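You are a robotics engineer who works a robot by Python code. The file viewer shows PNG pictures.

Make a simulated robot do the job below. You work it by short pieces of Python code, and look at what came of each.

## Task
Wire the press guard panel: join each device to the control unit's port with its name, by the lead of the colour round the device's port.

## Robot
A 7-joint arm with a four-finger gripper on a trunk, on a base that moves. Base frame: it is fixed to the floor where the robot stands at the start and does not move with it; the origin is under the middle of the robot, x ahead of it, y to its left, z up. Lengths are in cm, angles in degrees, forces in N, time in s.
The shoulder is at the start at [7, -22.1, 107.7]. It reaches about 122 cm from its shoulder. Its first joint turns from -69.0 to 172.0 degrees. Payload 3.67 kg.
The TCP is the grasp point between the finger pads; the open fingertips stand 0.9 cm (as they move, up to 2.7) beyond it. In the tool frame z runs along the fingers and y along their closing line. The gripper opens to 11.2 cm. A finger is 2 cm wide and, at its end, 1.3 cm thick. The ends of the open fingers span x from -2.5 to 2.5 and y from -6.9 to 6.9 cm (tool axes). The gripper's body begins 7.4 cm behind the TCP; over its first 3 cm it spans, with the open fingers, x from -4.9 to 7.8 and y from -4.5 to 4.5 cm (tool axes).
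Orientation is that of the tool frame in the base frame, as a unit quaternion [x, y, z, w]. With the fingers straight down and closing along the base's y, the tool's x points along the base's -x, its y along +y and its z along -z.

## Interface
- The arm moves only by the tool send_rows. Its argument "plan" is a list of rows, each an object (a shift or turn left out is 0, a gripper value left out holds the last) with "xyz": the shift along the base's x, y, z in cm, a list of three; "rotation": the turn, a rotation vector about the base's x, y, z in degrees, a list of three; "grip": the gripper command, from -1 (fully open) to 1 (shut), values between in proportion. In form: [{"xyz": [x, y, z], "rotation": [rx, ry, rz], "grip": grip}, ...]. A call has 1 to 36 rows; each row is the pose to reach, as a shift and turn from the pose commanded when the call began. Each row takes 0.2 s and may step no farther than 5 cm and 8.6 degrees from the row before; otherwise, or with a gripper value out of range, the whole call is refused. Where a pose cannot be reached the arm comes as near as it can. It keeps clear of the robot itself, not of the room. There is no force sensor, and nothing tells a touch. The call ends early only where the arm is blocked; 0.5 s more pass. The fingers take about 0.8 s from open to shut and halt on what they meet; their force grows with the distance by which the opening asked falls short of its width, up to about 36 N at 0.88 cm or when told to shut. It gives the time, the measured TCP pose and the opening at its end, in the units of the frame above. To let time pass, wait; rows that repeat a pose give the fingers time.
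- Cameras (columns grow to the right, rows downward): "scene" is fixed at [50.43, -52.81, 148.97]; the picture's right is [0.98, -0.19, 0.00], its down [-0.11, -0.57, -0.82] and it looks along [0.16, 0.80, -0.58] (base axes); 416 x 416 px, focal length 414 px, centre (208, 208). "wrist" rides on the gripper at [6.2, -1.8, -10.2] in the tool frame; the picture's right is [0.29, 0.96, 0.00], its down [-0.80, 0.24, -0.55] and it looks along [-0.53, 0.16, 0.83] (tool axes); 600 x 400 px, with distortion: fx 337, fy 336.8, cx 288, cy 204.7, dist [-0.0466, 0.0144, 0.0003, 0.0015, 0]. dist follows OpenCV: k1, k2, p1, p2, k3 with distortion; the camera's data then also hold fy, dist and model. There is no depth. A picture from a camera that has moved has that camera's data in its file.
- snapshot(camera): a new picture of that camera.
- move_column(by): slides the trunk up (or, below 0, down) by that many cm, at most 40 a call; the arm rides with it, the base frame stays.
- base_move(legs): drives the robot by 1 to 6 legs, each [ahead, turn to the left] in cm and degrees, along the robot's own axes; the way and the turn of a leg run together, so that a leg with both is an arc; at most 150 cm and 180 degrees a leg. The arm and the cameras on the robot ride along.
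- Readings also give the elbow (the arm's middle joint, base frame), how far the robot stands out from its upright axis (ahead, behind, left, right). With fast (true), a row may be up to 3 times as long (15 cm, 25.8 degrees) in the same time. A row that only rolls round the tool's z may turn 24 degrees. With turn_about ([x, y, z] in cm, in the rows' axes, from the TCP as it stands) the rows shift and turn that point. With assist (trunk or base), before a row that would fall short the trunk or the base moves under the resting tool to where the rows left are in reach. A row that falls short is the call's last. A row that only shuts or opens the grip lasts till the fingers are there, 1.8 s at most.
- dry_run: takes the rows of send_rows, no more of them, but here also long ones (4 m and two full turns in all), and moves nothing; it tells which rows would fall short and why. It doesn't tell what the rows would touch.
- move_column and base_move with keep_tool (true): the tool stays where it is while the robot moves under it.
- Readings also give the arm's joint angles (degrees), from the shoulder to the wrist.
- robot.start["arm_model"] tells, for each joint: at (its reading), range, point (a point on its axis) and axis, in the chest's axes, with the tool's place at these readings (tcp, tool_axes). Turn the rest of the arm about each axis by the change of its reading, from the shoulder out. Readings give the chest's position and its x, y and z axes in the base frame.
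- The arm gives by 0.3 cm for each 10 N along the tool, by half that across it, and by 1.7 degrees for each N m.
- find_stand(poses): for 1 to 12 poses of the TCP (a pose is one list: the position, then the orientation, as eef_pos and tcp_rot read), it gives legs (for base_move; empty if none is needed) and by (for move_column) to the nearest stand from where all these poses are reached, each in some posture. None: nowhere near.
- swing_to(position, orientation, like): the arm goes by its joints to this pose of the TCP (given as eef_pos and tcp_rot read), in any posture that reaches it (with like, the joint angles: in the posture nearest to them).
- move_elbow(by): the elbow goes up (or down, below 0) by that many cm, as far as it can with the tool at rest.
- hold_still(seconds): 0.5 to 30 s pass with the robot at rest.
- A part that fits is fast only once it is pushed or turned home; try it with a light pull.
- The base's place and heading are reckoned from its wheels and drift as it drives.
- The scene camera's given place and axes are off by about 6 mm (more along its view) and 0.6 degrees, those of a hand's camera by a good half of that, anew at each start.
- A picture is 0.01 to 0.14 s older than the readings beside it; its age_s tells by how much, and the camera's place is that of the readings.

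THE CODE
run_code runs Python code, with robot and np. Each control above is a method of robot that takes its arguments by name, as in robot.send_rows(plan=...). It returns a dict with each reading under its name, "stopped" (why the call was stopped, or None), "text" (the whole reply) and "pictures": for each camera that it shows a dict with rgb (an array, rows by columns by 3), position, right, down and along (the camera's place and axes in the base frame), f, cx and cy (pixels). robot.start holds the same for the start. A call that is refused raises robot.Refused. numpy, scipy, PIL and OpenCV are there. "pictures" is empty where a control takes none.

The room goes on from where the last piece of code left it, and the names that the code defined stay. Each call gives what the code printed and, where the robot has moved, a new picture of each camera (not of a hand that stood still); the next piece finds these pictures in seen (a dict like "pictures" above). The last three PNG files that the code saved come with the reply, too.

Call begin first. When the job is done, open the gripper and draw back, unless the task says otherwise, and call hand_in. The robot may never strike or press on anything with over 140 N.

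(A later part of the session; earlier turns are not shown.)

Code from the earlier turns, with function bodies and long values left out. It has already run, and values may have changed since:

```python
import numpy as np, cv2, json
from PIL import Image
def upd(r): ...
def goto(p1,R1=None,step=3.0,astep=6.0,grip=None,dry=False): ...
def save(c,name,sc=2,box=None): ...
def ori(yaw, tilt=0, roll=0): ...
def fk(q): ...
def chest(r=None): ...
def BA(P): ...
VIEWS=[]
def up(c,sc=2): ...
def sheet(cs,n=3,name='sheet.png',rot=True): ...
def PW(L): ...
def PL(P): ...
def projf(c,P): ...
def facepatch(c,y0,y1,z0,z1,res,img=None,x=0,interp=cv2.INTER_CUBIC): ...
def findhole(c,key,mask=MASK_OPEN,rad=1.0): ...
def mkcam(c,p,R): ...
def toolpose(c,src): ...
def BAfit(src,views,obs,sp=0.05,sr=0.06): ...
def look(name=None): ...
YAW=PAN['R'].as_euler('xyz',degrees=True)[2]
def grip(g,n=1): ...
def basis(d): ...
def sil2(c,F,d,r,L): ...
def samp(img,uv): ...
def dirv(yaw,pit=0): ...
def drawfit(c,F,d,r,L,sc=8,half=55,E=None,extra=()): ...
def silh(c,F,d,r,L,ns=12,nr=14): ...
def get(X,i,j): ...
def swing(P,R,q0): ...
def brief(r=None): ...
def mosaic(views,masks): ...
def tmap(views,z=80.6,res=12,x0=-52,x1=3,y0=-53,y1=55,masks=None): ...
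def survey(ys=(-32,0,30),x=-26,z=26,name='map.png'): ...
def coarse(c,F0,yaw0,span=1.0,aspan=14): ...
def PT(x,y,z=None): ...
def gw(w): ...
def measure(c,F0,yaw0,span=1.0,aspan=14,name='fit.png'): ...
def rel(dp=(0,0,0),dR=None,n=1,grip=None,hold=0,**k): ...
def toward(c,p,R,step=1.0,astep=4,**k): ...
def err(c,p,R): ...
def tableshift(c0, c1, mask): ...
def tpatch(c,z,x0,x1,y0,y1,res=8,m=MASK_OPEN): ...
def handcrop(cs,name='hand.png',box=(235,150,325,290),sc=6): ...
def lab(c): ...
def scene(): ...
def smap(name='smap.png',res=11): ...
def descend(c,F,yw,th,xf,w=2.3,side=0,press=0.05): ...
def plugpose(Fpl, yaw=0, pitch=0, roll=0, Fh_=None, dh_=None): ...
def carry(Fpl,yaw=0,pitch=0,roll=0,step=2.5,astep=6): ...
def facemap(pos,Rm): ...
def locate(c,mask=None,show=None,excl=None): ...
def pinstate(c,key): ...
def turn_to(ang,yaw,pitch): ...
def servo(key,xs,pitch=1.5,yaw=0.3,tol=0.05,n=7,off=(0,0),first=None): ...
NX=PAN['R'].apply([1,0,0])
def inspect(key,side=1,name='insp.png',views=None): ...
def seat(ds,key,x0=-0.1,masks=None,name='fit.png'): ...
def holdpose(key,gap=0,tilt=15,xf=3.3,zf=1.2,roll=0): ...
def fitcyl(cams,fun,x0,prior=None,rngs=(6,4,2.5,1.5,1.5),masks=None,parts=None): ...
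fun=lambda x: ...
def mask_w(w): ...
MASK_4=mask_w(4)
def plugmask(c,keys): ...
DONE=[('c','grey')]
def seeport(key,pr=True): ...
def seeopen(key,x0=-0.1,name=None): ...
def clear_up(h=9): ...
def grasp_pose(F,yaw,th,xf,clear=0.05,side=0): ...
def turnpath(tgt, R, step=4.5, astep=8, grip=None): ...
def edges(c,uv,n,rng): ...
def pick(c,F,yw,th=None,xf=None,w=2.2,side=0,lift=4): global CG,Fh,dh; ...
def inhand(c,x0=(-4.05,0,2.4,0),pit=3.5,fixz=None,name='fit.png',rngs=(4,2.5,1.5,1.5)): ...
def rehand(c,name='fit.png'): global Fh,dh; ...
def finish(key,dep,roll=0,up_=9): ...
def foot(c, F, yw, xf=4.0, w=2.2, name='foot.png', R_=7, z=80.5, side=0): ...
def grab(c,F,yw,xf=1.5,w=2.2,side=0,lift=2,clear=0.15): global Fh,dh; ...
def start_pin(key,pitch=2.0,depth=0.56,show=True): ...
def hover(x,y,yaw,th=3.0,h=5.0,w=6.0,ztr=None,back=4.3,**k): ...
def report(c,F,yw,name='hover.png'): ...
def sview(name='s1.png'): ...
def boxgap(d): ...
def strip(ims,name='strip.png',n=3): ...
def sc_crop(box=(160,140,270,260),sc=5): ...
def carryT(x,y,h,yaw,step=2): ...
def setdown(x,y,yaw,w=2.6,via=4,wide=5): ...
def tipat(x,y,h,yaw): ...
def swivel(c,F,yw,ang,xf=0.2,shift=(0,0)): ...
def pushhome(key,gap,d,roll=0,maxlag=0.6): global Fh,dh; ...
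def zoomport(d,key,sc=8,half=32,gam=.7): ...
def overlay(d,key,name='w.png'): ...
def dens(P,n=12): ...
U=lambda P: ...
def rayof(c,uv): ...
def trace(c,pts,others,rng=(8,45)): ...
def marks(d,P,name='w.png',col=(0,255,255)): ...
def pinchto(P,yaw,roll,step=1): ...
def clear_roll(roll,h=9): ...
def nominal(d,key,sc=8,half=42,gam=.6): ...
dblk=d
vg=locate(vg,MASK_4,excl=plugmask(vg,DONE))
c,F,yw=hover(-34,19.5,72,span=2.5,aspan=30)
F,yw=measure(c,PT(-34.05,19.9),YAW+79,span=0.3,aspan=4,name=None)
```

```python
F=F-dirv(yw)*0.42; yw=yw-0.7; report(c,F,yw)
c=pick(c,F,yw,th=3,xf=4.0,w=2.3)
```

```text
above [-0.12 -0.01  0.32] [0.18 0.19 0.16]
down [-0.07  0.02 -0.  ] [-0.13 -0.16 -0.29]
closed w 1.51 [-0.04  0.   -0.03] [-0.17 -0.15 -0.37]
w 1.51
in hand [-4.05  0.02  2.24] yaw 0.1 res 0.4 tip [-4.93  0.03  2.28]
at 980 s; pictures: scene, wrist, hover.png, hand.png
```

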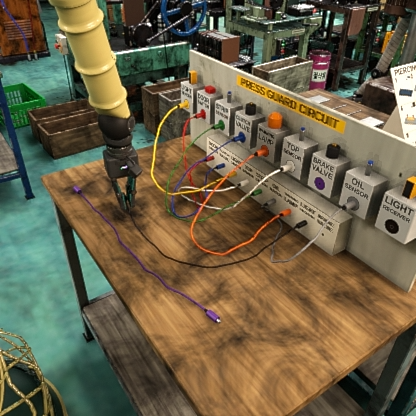

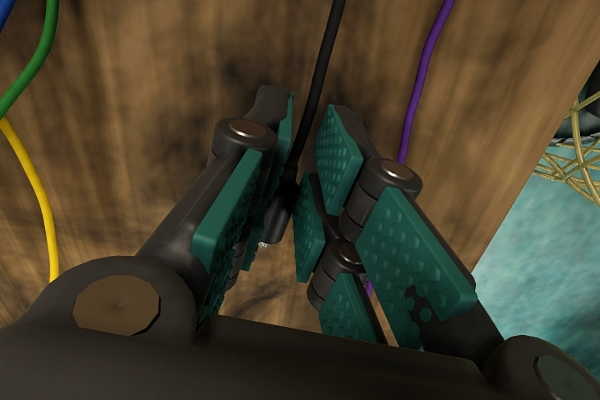

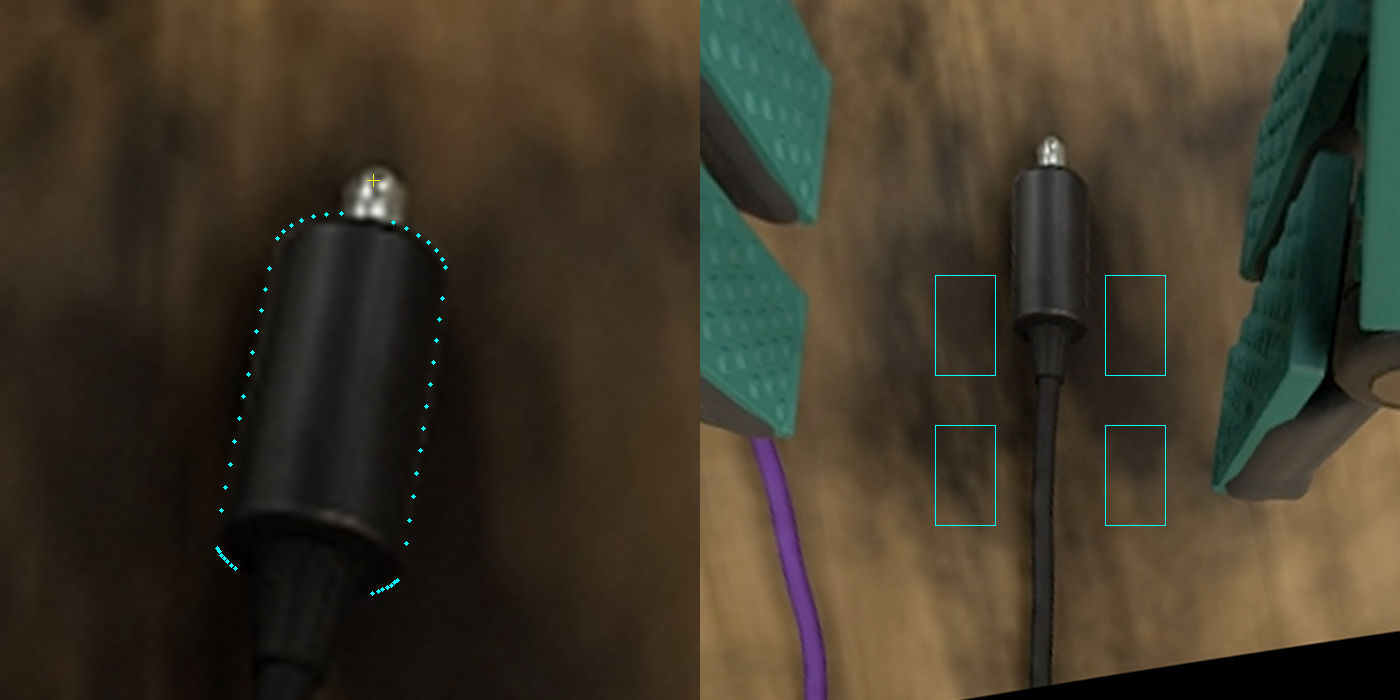

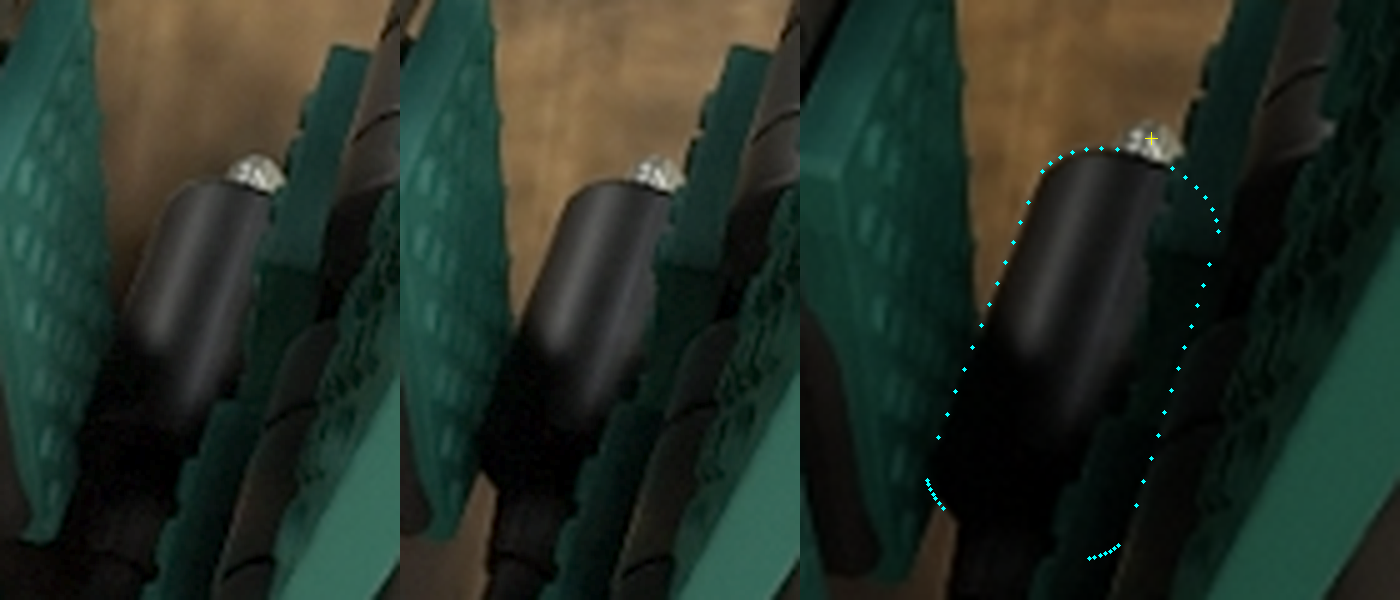

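```python
key=('d','black')
carry((-33,16,8),72,0); carry((-29,6,21),55,0); carry((-23,-9,29),30,0); sview('s0.png'); carry((-17,-25,29),5,0); carry((-13,-39,22),-8,0); brief(); s1=scene(); save(s1,'s1.png',4,(130,120,416,370))
```

```text
t 989.4 PL [-17.04 -38.28  24.13] w 1.54 J [147, 17, -21, 88, -1, -53, -16] elb [-56. -21.  70.] stop None
at 989 s; pictures: scene, wrist, s0.png, s1.png
```

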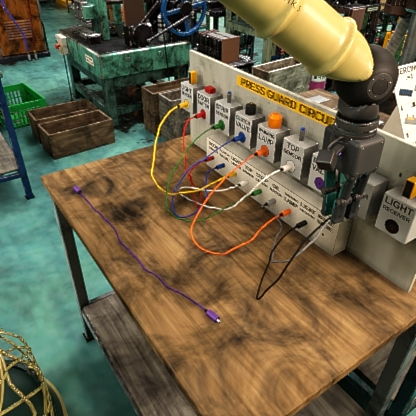

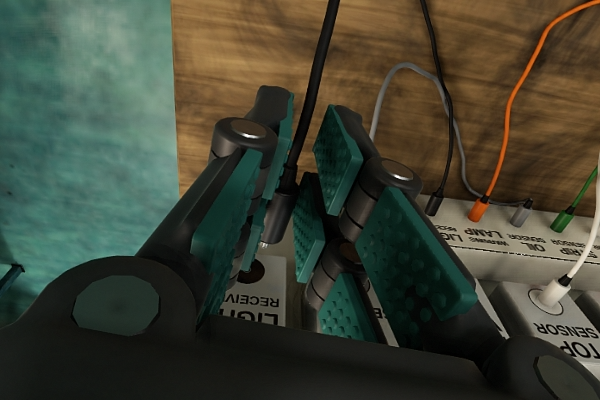

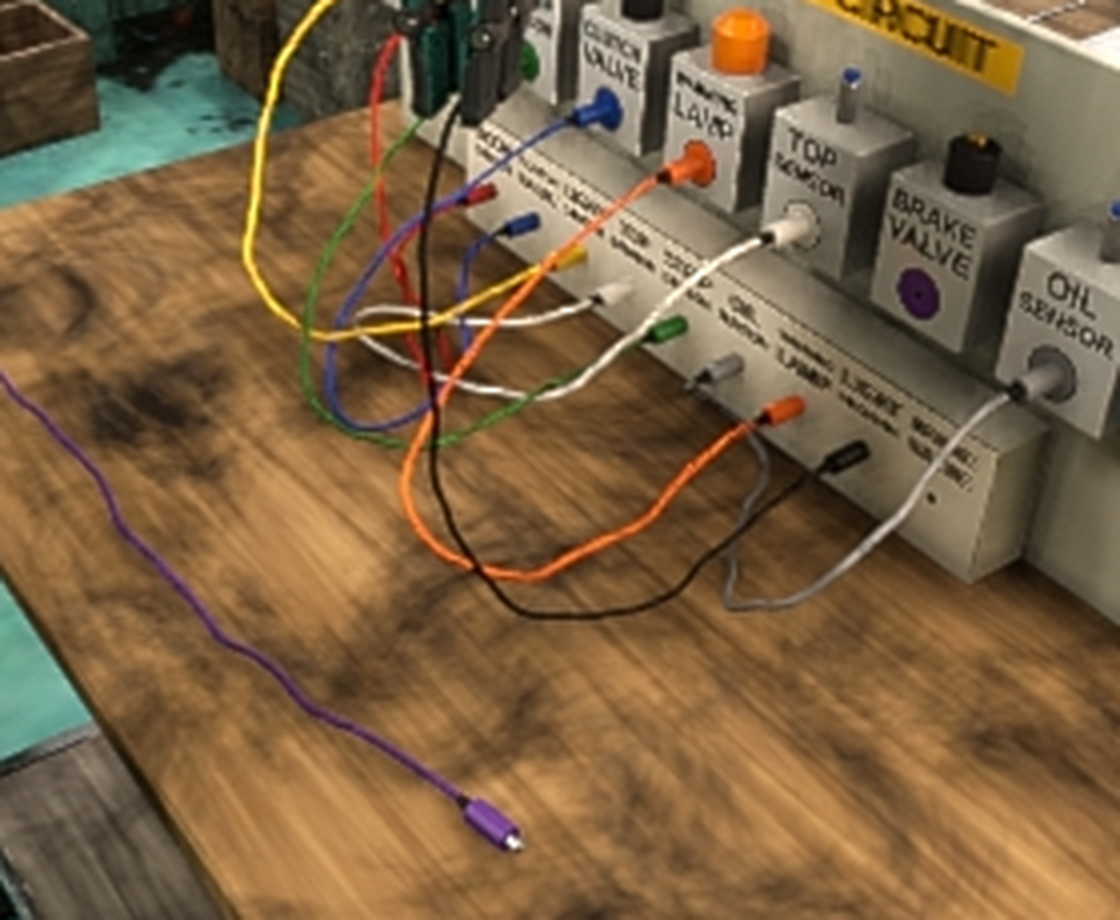

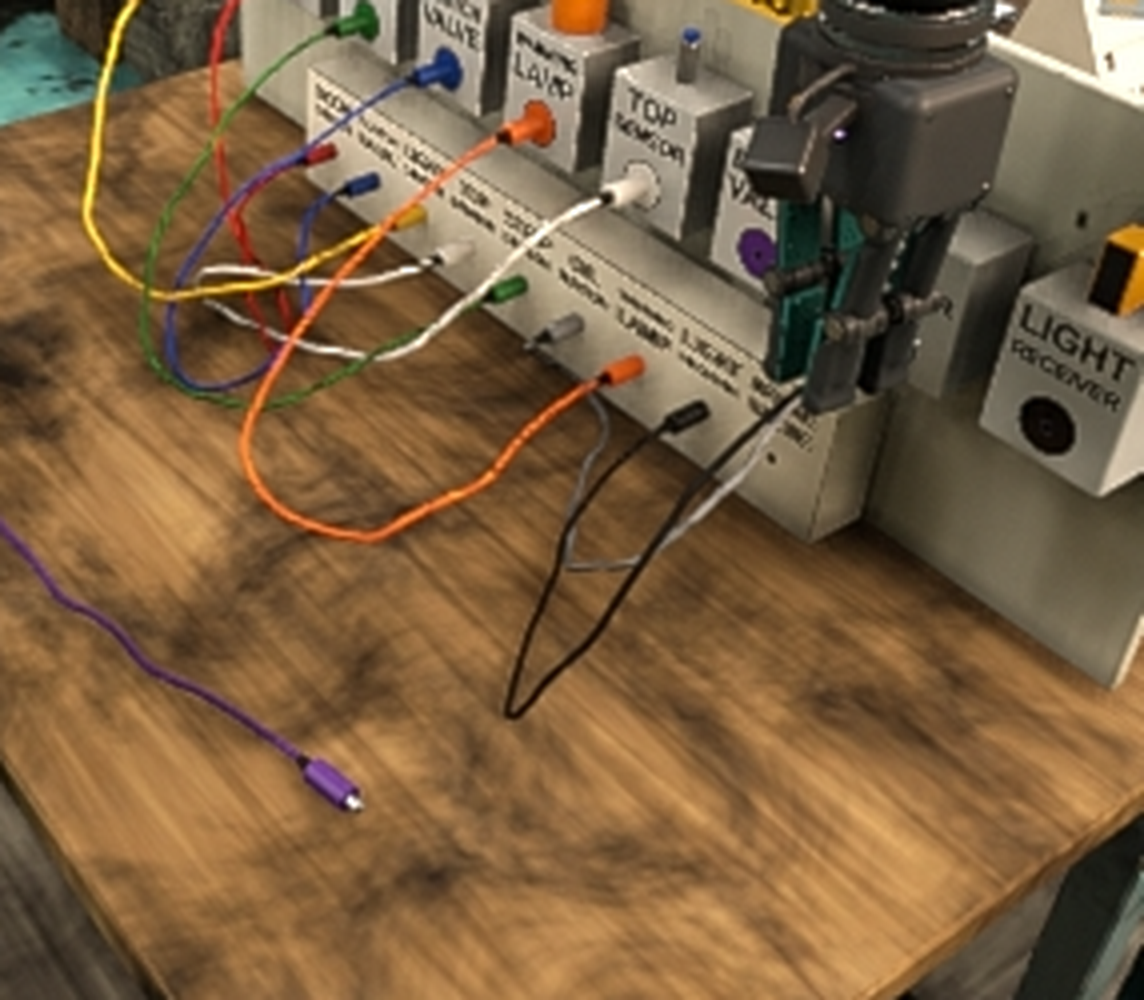

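```python
carry((-7,-40,16),-3,0.5); carry((-3,-40,12.9),0,1); brief(); c=look(); rehand(c,'fit.png'); d,tip,ang=seeport(key); overlay(d,key)
im=np.array(Image.open('w.png')); Image.fromarray((255*(im/255.)**.6).astype(np.uint8)).save('w.png')
```

```text
t 992.8 PL [ -7.33 -40.09  14.77] w 1.52 J [132, 21, -14, 72, -2, -53, -22] elb [-48. -25.  60.] stop None
in hand [-4.02  0.03  2.24] yaw 0.0 res 0.33 tip [-4.9   0.03  2.28]
tip [-2.24 -0.15  0.02] yaw/pitch [-0.2  1. ] ncc 0.94 corr [-0.03 -0.01  0.06] sd 0.018 w 1.52
at 993 s; pictures: scene, wrist, fit.png, w.png
```

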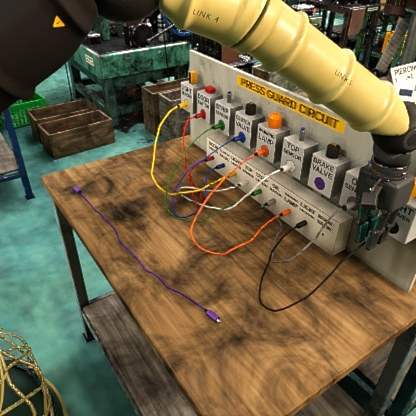

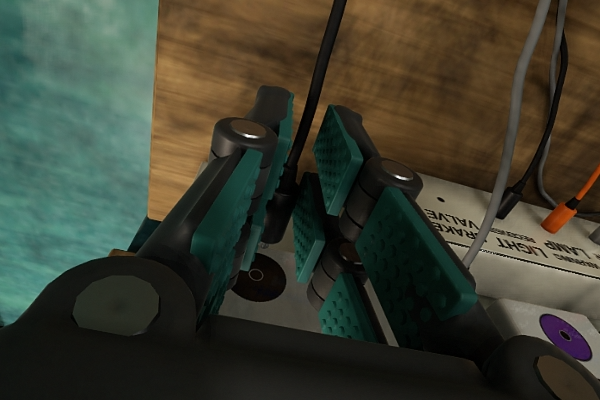

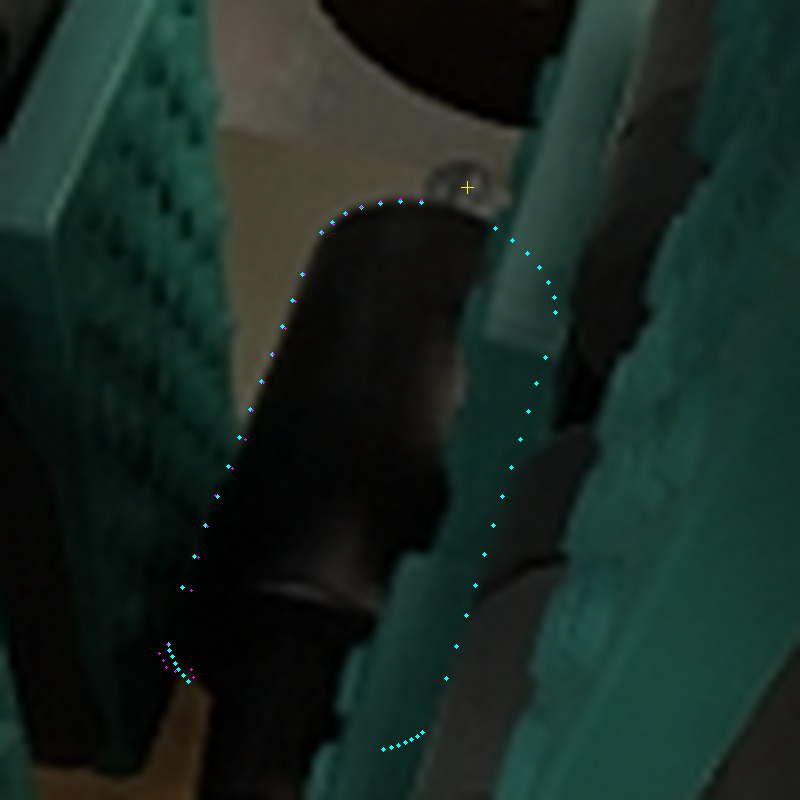

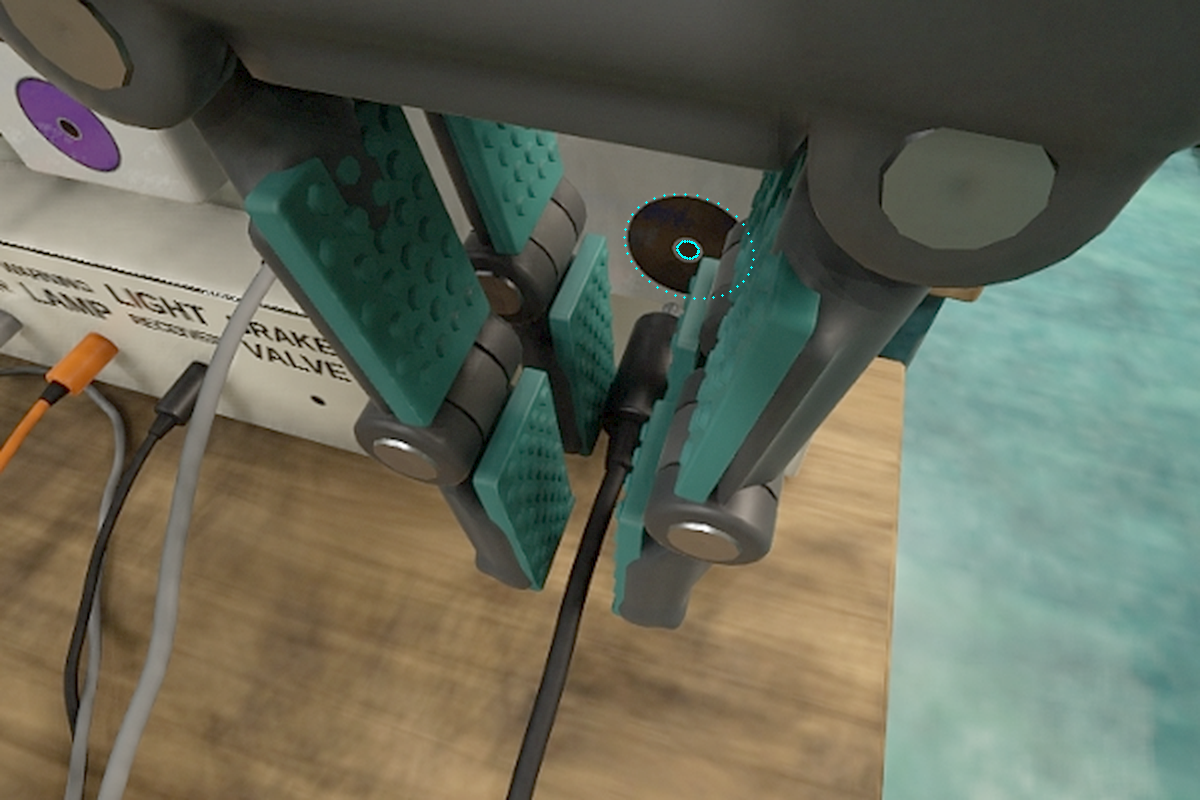

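```python
ok,dep=start_pin(key,pitch=0.8,depth=0.58); print(ok,dep); brief()
im=np.array(Image.open('hand.png')); Image.fromarray((255*(im/255.)**.55).astype(np.uint8)).save('hand.png')
```

```text
in hand [-4.03  0.03  2.24] yaw 0.0 res 0.35 tip [-4.91  0.03  2.28]
tip [-2.23 -0.15  0.02] yaw/pitch [-0.2  1. ] ncc 0.94 corr [-0.03 -0.01  0.06] sd 0.018 w 1.52
tip [-0.48  0.15  0.05] yaw/pitch [-0.3  1. ] ncc 0.94 corr [-0.17 -0.03  0.01] sd 0.016 w 1.52
tip [-0.37  0.01 -0.06] yaw/pitch [-0.3  0.9] ncc 0.94 corr [-0.07 -0.07 -0.03] sd 0.017 w 1.52
  cmd 0.2 tip [ 0.16 -0.    0.  ] [-0.4  0.8]
  cmd 0.5 tip [ 0.31  0.01 -0.01] [-0.2  0.4]
  cmd 0.7 tip [ 0.61  0.01 -0.01] [-0.1  0.5]
box above
in hand [-4.07  0.03  2.24] yaw 0.0 res 0.5 tip [-4.95  0.03  2.28]
depth 0.65
True 0.6496946063460773
t 998.3 PL [ -4.45 -39.91  14.69] w 1.52 J [128, 21, -13, 66, -2, -57, -22] elb [-46. -24.  58.] stop None
at 998 s; pictures: scene, wrist, hand.png
```

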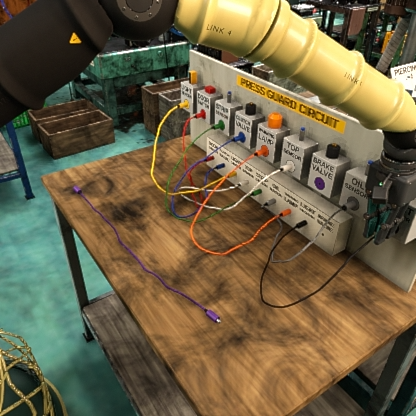

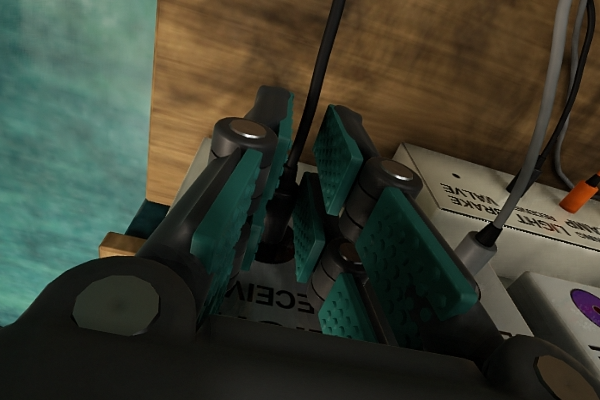

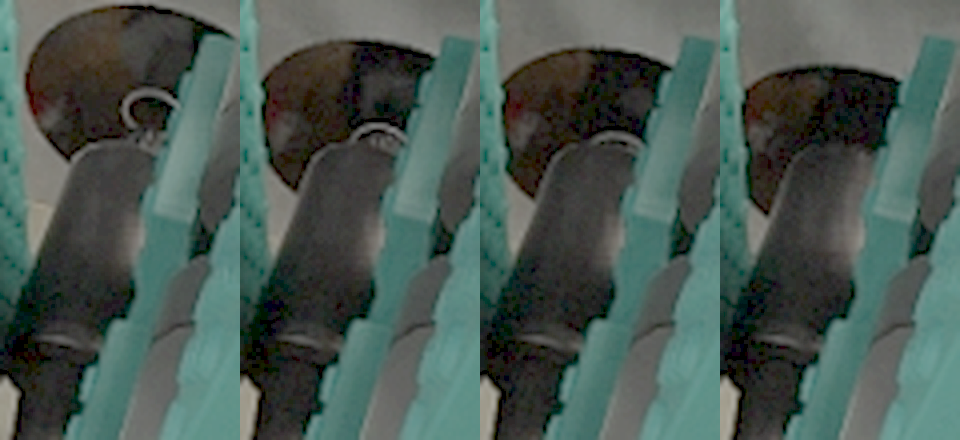

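```python
d,tip,ang=seeport(key); cmd=tip[0]+0.05; last=-9; cs=[d]
for i in range(8):
    rel(NX*0.14,n=2,hold=1); cmd+=0.14; d,tip,ang=seeport(key,False); cs.append(d); print('  cmd',round(cmd,2),'tip',tip,ang.round(1))
    if (tip[0]-last<0.03 and cmd-tip[0]>0.42 and tip[0]>0.78) or cmd-tip[0]>0.6: break
    last=tip[0]
top=tip[0]; rel(-NX*(cmd-top+0.1),n=2,hold=1); d,tip,ang=seeport(key,False); cs.append(d); print('light pull gave',round(top-tip[0],3)); rel(NX*0.45,n=2,hold=1); rel(-NX*0.27,hold=1)
handcrop(cs,box=(240,170,300,280),sc=4); im=np.array(Image.open('hand.png')); Image.fromarray((255*(im/255.)**.55).astype(np.uint8)).save('hand.png')
```

```text
tip [ 0.6   0.01 -0.01] yaw/pitch [0.1 0.6] ncc 0.93 corr [-0.01 -0.09  0.13] sd 0.017 w 1.52
  cmd 0.79 tip [ 0.69 -0.    0.  ] [-0.   0.4]
  cmd 0.93 tip [0.81 0.01 0.  ] [-0.1  0.4]
  cmd 1.07 tip [ 0.88  0.01 -0.01] [-0.1  0.3]
  cmd 1.21 tip [ 0.87  0.01 -0.01] [-0.1  0.1]
  cmd 1.35 tip [0.86 0.   0.01] [-0.1  0.1]
light pull gave 0.009
at 1004 s; pictures: scene, wrist, hand.png
```

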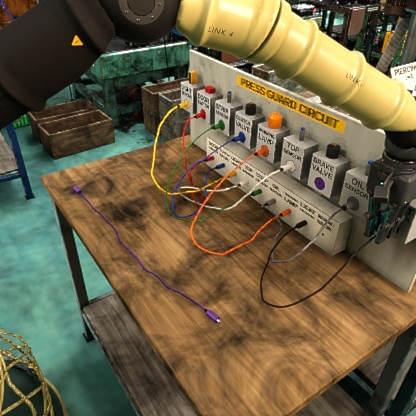

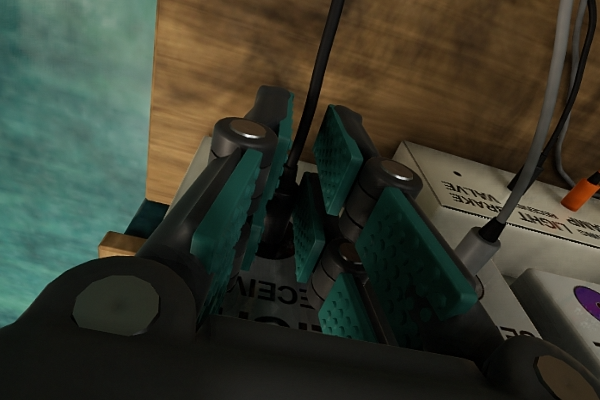

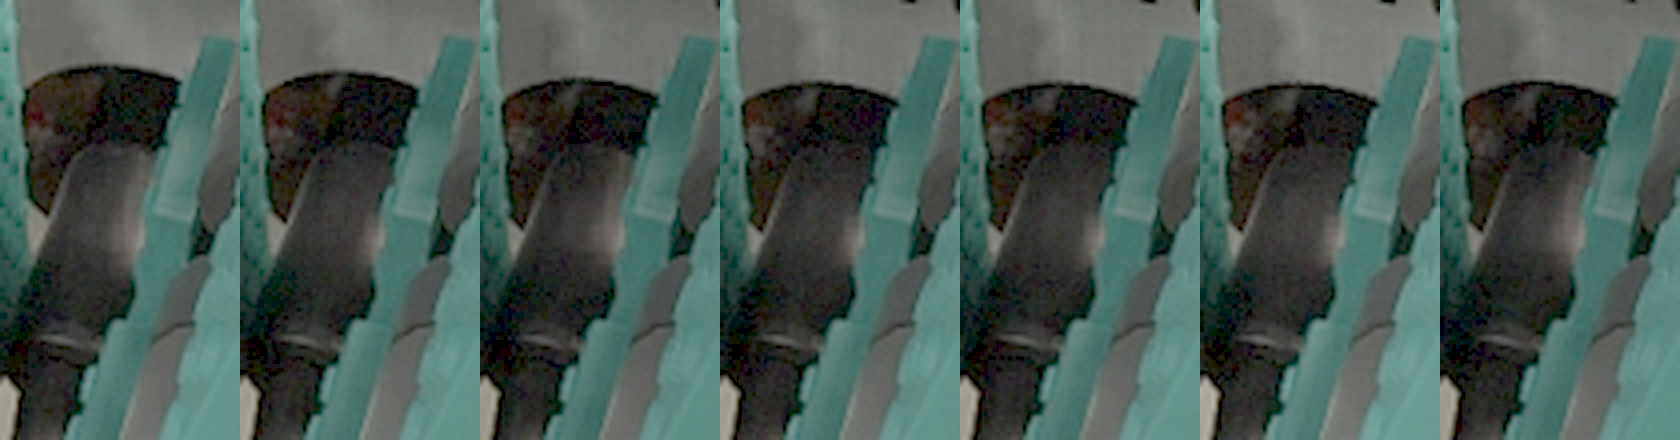

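```python
DONE.append(key); seat([d],('d','grey'),0,masks=[np.ones((400,600),bool)],name=None); dg=d
grip(gw(3.6)); p,R=holdpose(key,0); goto(p-NX*0.3,R,step=.6,astep=3,grip=gw(4)); d,x=seeopen(key,0,name=None)
Image.fromarray(np.hstack([nominal(d,key,sc=7,half=50,gam=.5),nominal(dg,('d','grey'),sc=7,half=50)])).save('z.png')
clear_up(6); goto(PW((-24,-38,25)),ori(YAW-25,3)); goto(PW((-38,-26,17)),ori(YAW-78,3),grip=gw(6)); upd(robot.move_elbow(by=6))
c,F,yw=hover(-35.6,-28.7,-80,span=2,aspan=20); up(c,2).save('w.png')
```

```text
seat ('d', 'grey') gap 0.039 yaw,pitch [ 2.7 -1.9] yz [0.03 0.  ] res 0.13
seat ('d', 'black') gap 0.06 yaw,pitch [ 0.9 -2.9] yz [ 0.02 -0.01] res 0.11
t 1017.0 PL [-36.22 -24.54   3.22] w 5.96 J [142, 7, -20, 124, 15, -18, 48] elb [-52. -12.  69.] stop None
plug [-35.51 -28.72] yaw -80.2 res 0.21 score 19.9
at 1017 s; pictures: scene, wrist, z.png, hover.png, w.png
```

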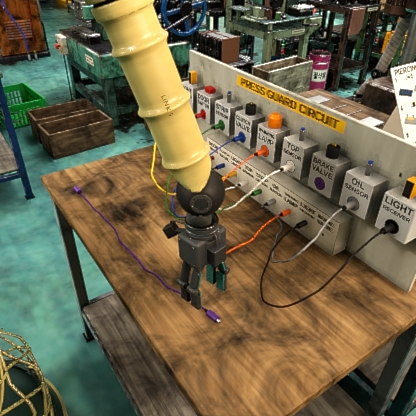

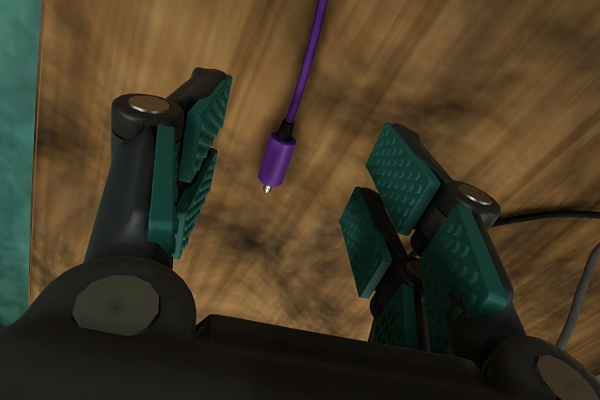

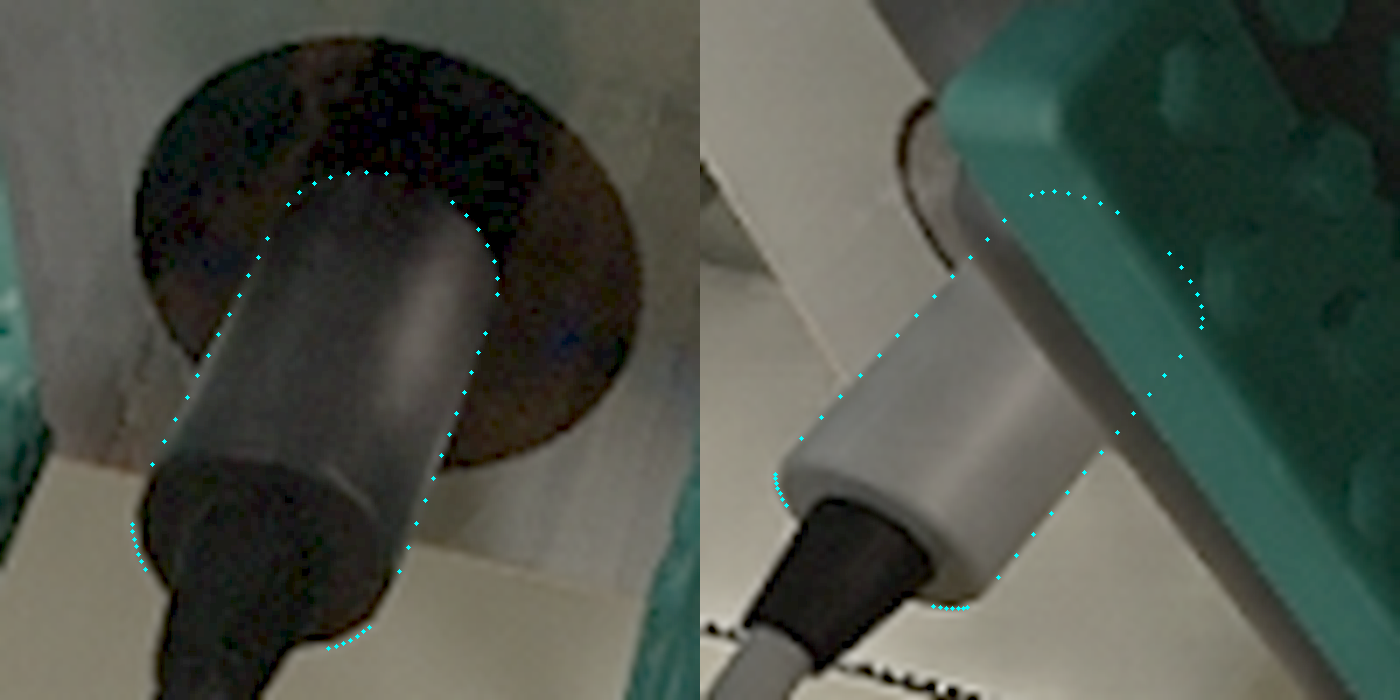

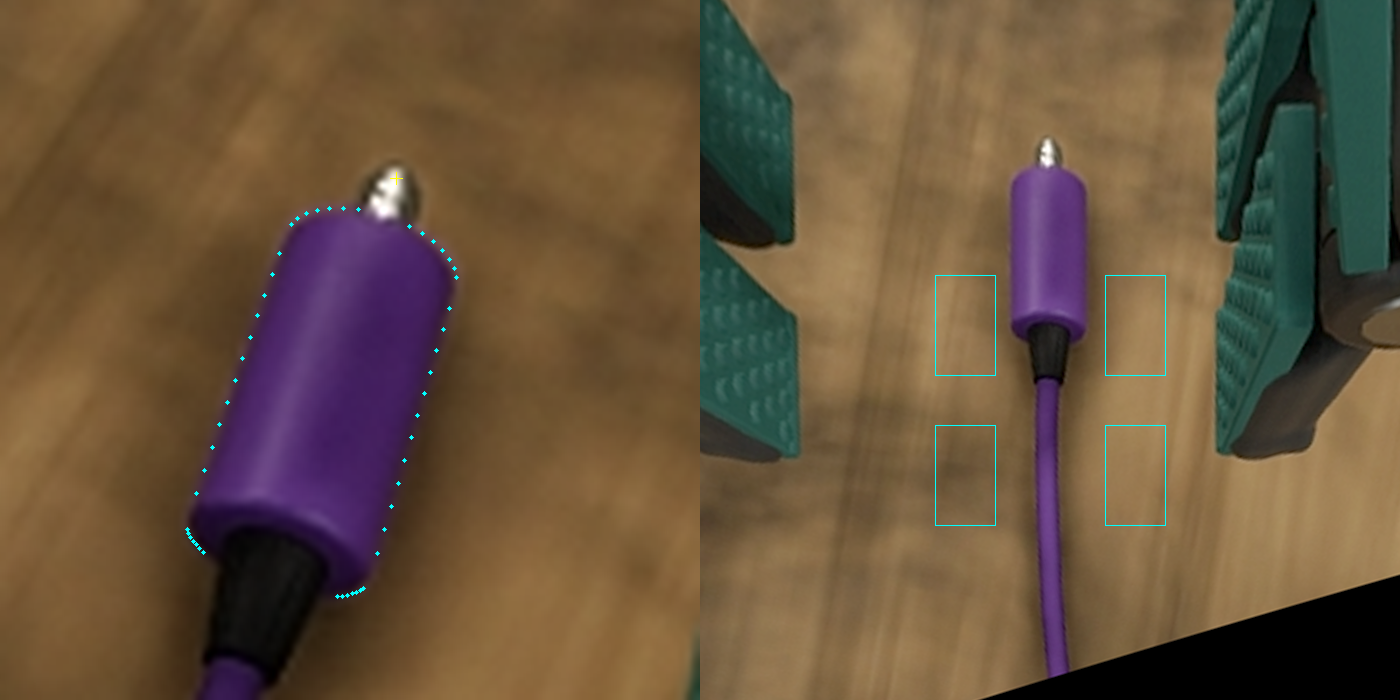

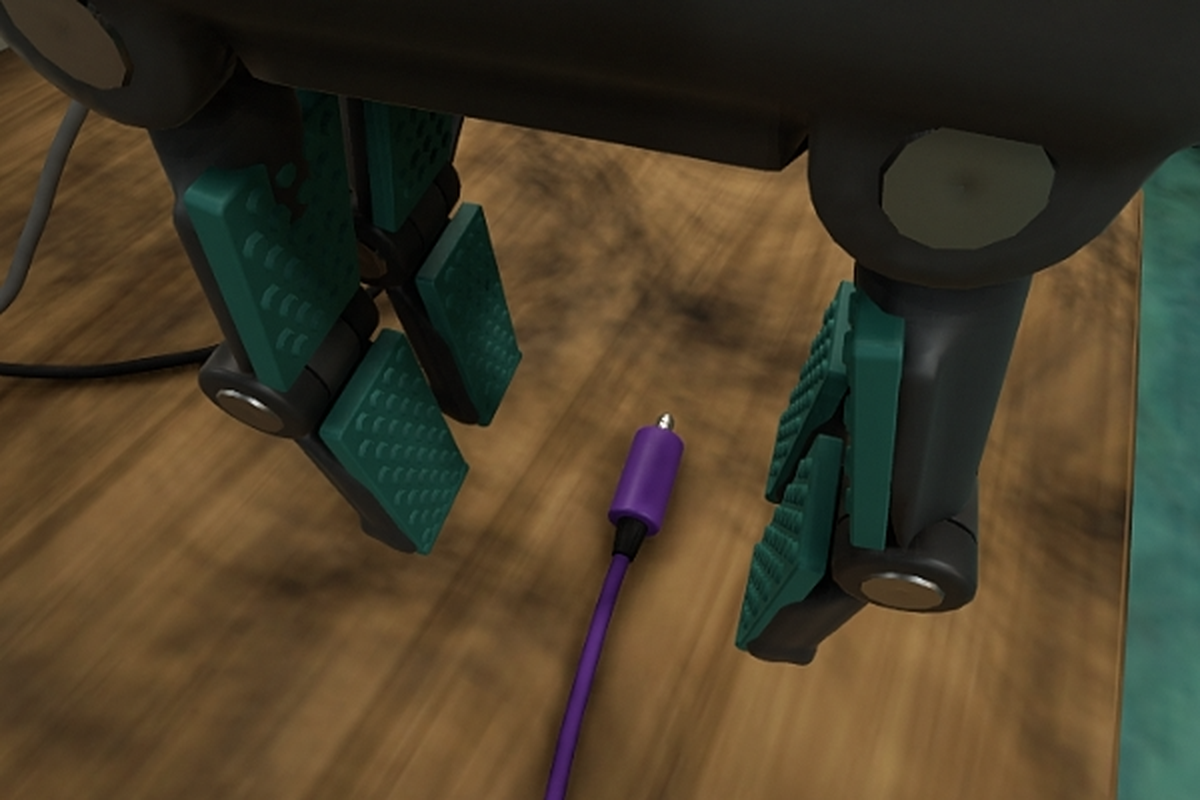

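```python
c=pick(c,F,yw,th=3,xf=4.0,w=2.2); key=('c','purple')
carry((-37,-47,0),-86,0); carry((-35,-44,7),-78,0); carry((-30,-35,14),-58,0); carry((-23,-26,15),-34,0); carry((-13,-23,10),-12,1,-4); sview('s0.png'); carry((-6,-23.3,3.5),-3,2,-8,step=2); carry((-2.5,-24,0),0,2,-8,step=1.5); brief(); s1=scene(); save(s1,'s1.png',4,(90,110,400,350))
c=look(); rehand(c,None); d,tip,ang=seeport(key); print(boxgap(d)); overlay(d,key)
```

```text
above [-0.13  0.01  0.41] [-0.14  0.14 -0.02]
down [ 0.11  0.09 -0.03] [ 0.26 -0.24 -0.01]
closed w 1.46 [ 0.1   0.1  -0.07] [ 0.27 -0.22 -0.02]
w 1.46
in hand [-4.08  0.03  2.24] yaw 0.0 res 0.22 tip [-4.96  0.03  2.28]
t 1035.2 PL [ -6.89 -23.59   1.74] w 1.46 J [126, 12, -5, 84, -18, -36, 2] elb [-43. -16.  57.] stop None
in hand [-4.05  0.03  2.24] yaw 0.0 res 0.63 tip [-4.93  0.03  2.28]
tip [-1.72  0.01 -0.07] yaw/pitch [0.3 2.4] ncc 0.96 corr [-0.03 -0.06  0.01] sd 0.051 w 1.46
2.73
at 1035 s; pictures: scene, wrist, s0.png, s1.png, w.png
```

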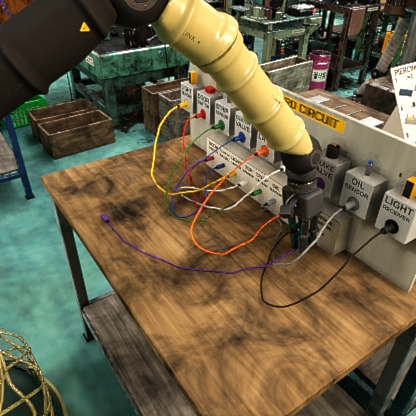

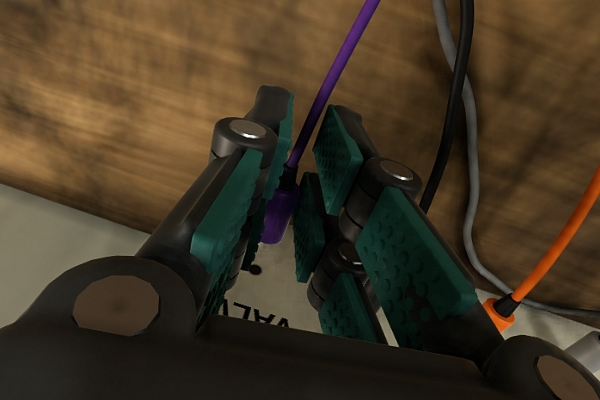

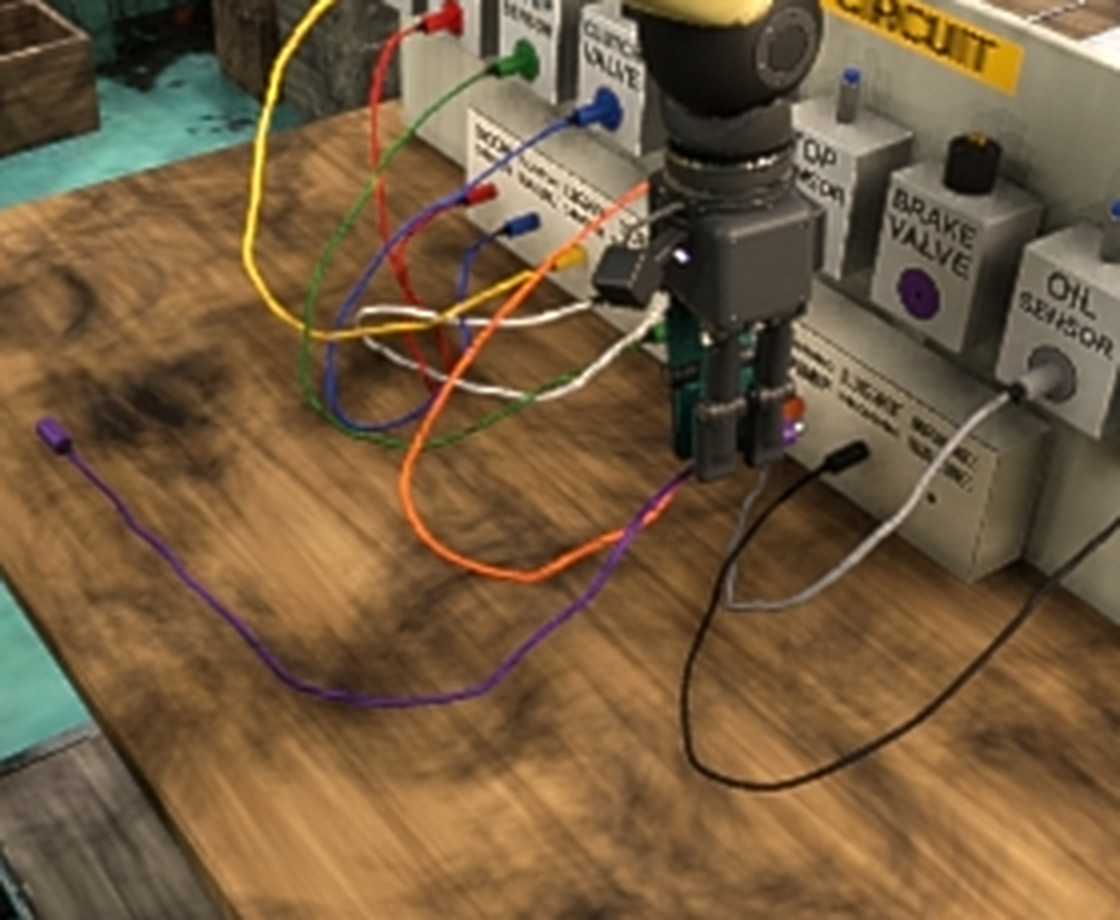

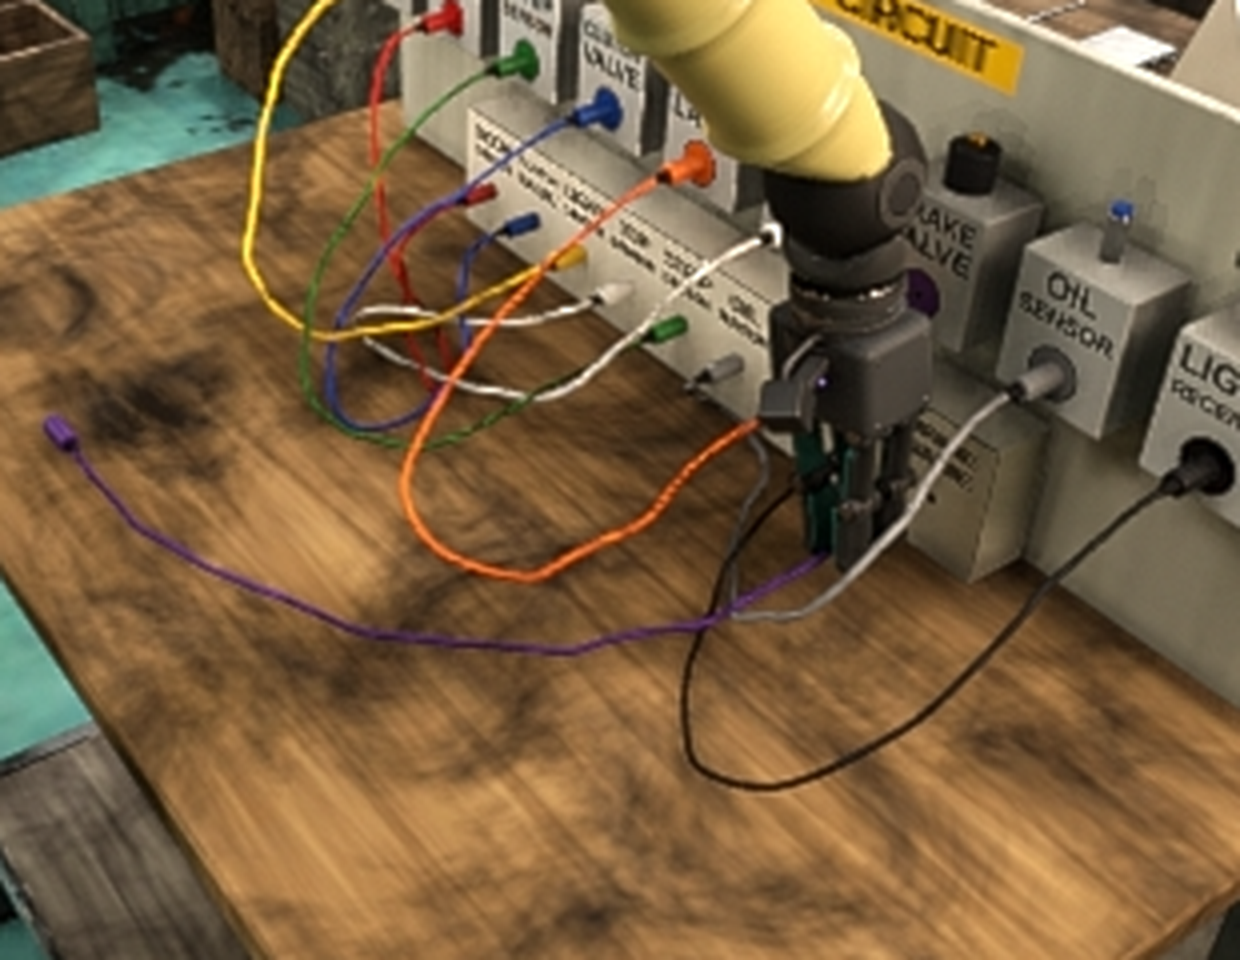

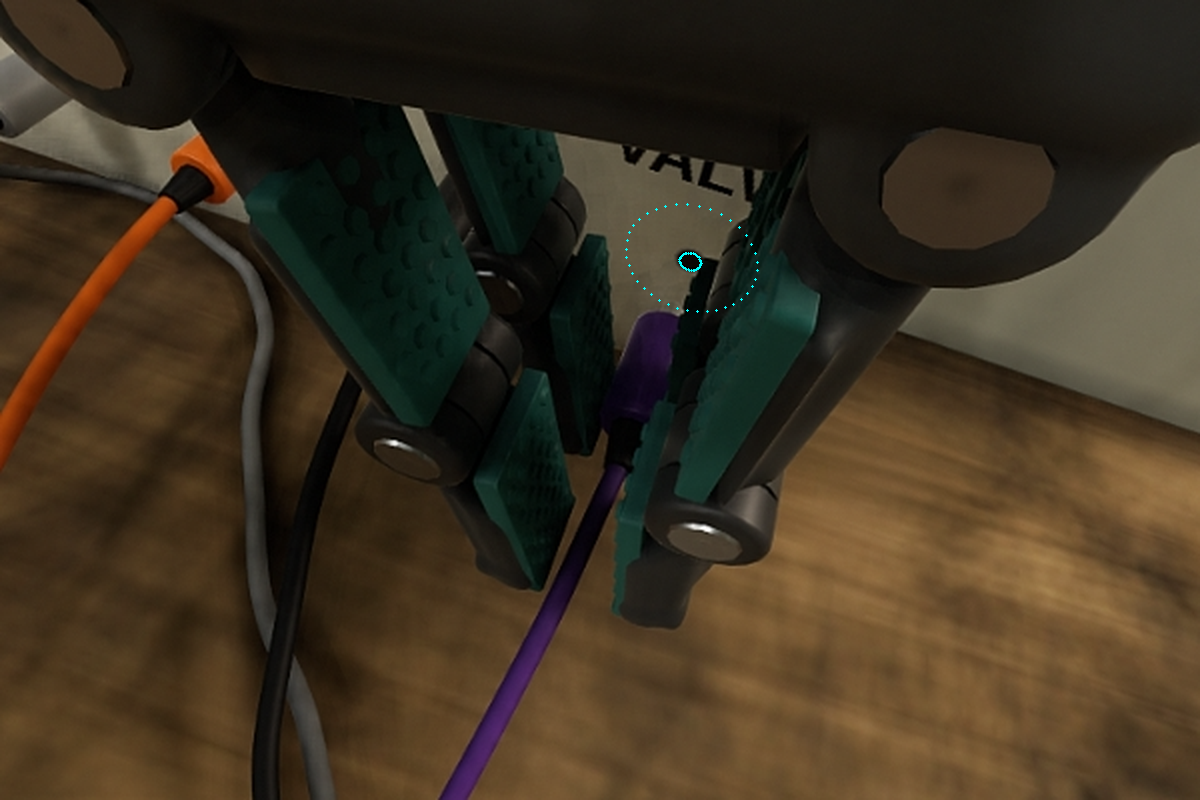

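```python
ok,dep=start_pin(key,pitch=2.0,depth=0.58); print(ok,dep); brief()
if ok: d,x=finish(key,dep,roll=-8)
```

```text
in hand [-4.05  0.03  2.24] yaw 0.0 res 0.67 tip [-4.93  0.03  2.28]
tip [-1.72  0.01 -0.07] yaw/pitch [0.3 2.4] ncc 0.96 corr [-0.03 -0.06  0.01] sd 0.05 w 1.46
tip [-0.27  0.08  0.08] yaw/pitch [0.2 2.3] ncc 0.96 corr [-0.02 -0.12 -0.01] sd 0.038 w 1.46
tip [-0.25 -0.01 -0.01] yaw/pitch [0.2 2.3] ncc 0.96 corr [-0.02  0.02  0.04] sd 0.037 w 1.46
  cmd 0.2 tip [0.16 0.   0.01] [0.3 2.2]
  cmd 0.5 tip [ 0.34 -0.    0.02] [0.4 2.1]
  cmd 0.7 tip [ 0.38 -0.01  0.03] [0.3 2.1]
  cmd 0.83 tip [0.48 0.   0.  ] [0.5 2.1]
  cmd 0.95 tip [ 0.54 -0.    0.  ] [0.3 1.8]
  cmd 1.07 tip [ 0.78  0.01 -0.01] [0.1 2. ]
box 0.16
in hand [-4.03  0.03  2.24] yaw -0.0 res 0.78 tip [-4.91  0.03  2.28]
depth 0.75
True 0.7548524625681989
t 1041.7 PL [ -4.28 -23.62   1.86] w 1.46 J [124, 12, -4, 79, -17, -39, 2] elb [-42. -16.  56.] stop None
seat ('c', 'purple') gap 0.282 yaw,pitch [ 0.5 -4.4] yz [-0.01 -0.01] res 0.19
held [-3.22  0.01  1.12] w 1.42
  cmd 1.18 tip [ 0.81  0.01 -0.01]
  cmd 1.31 tip [ 0.81  0.01 -0.01]
light pull gave 0.068
seat ('c', 'purple') gap 0.011 yaw,pitch [-0.4 -1.8] yz [-0.02  0.  ] res 0.17
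at 1049 s; pictures: scene, wrist, hand.png, seat.png
```

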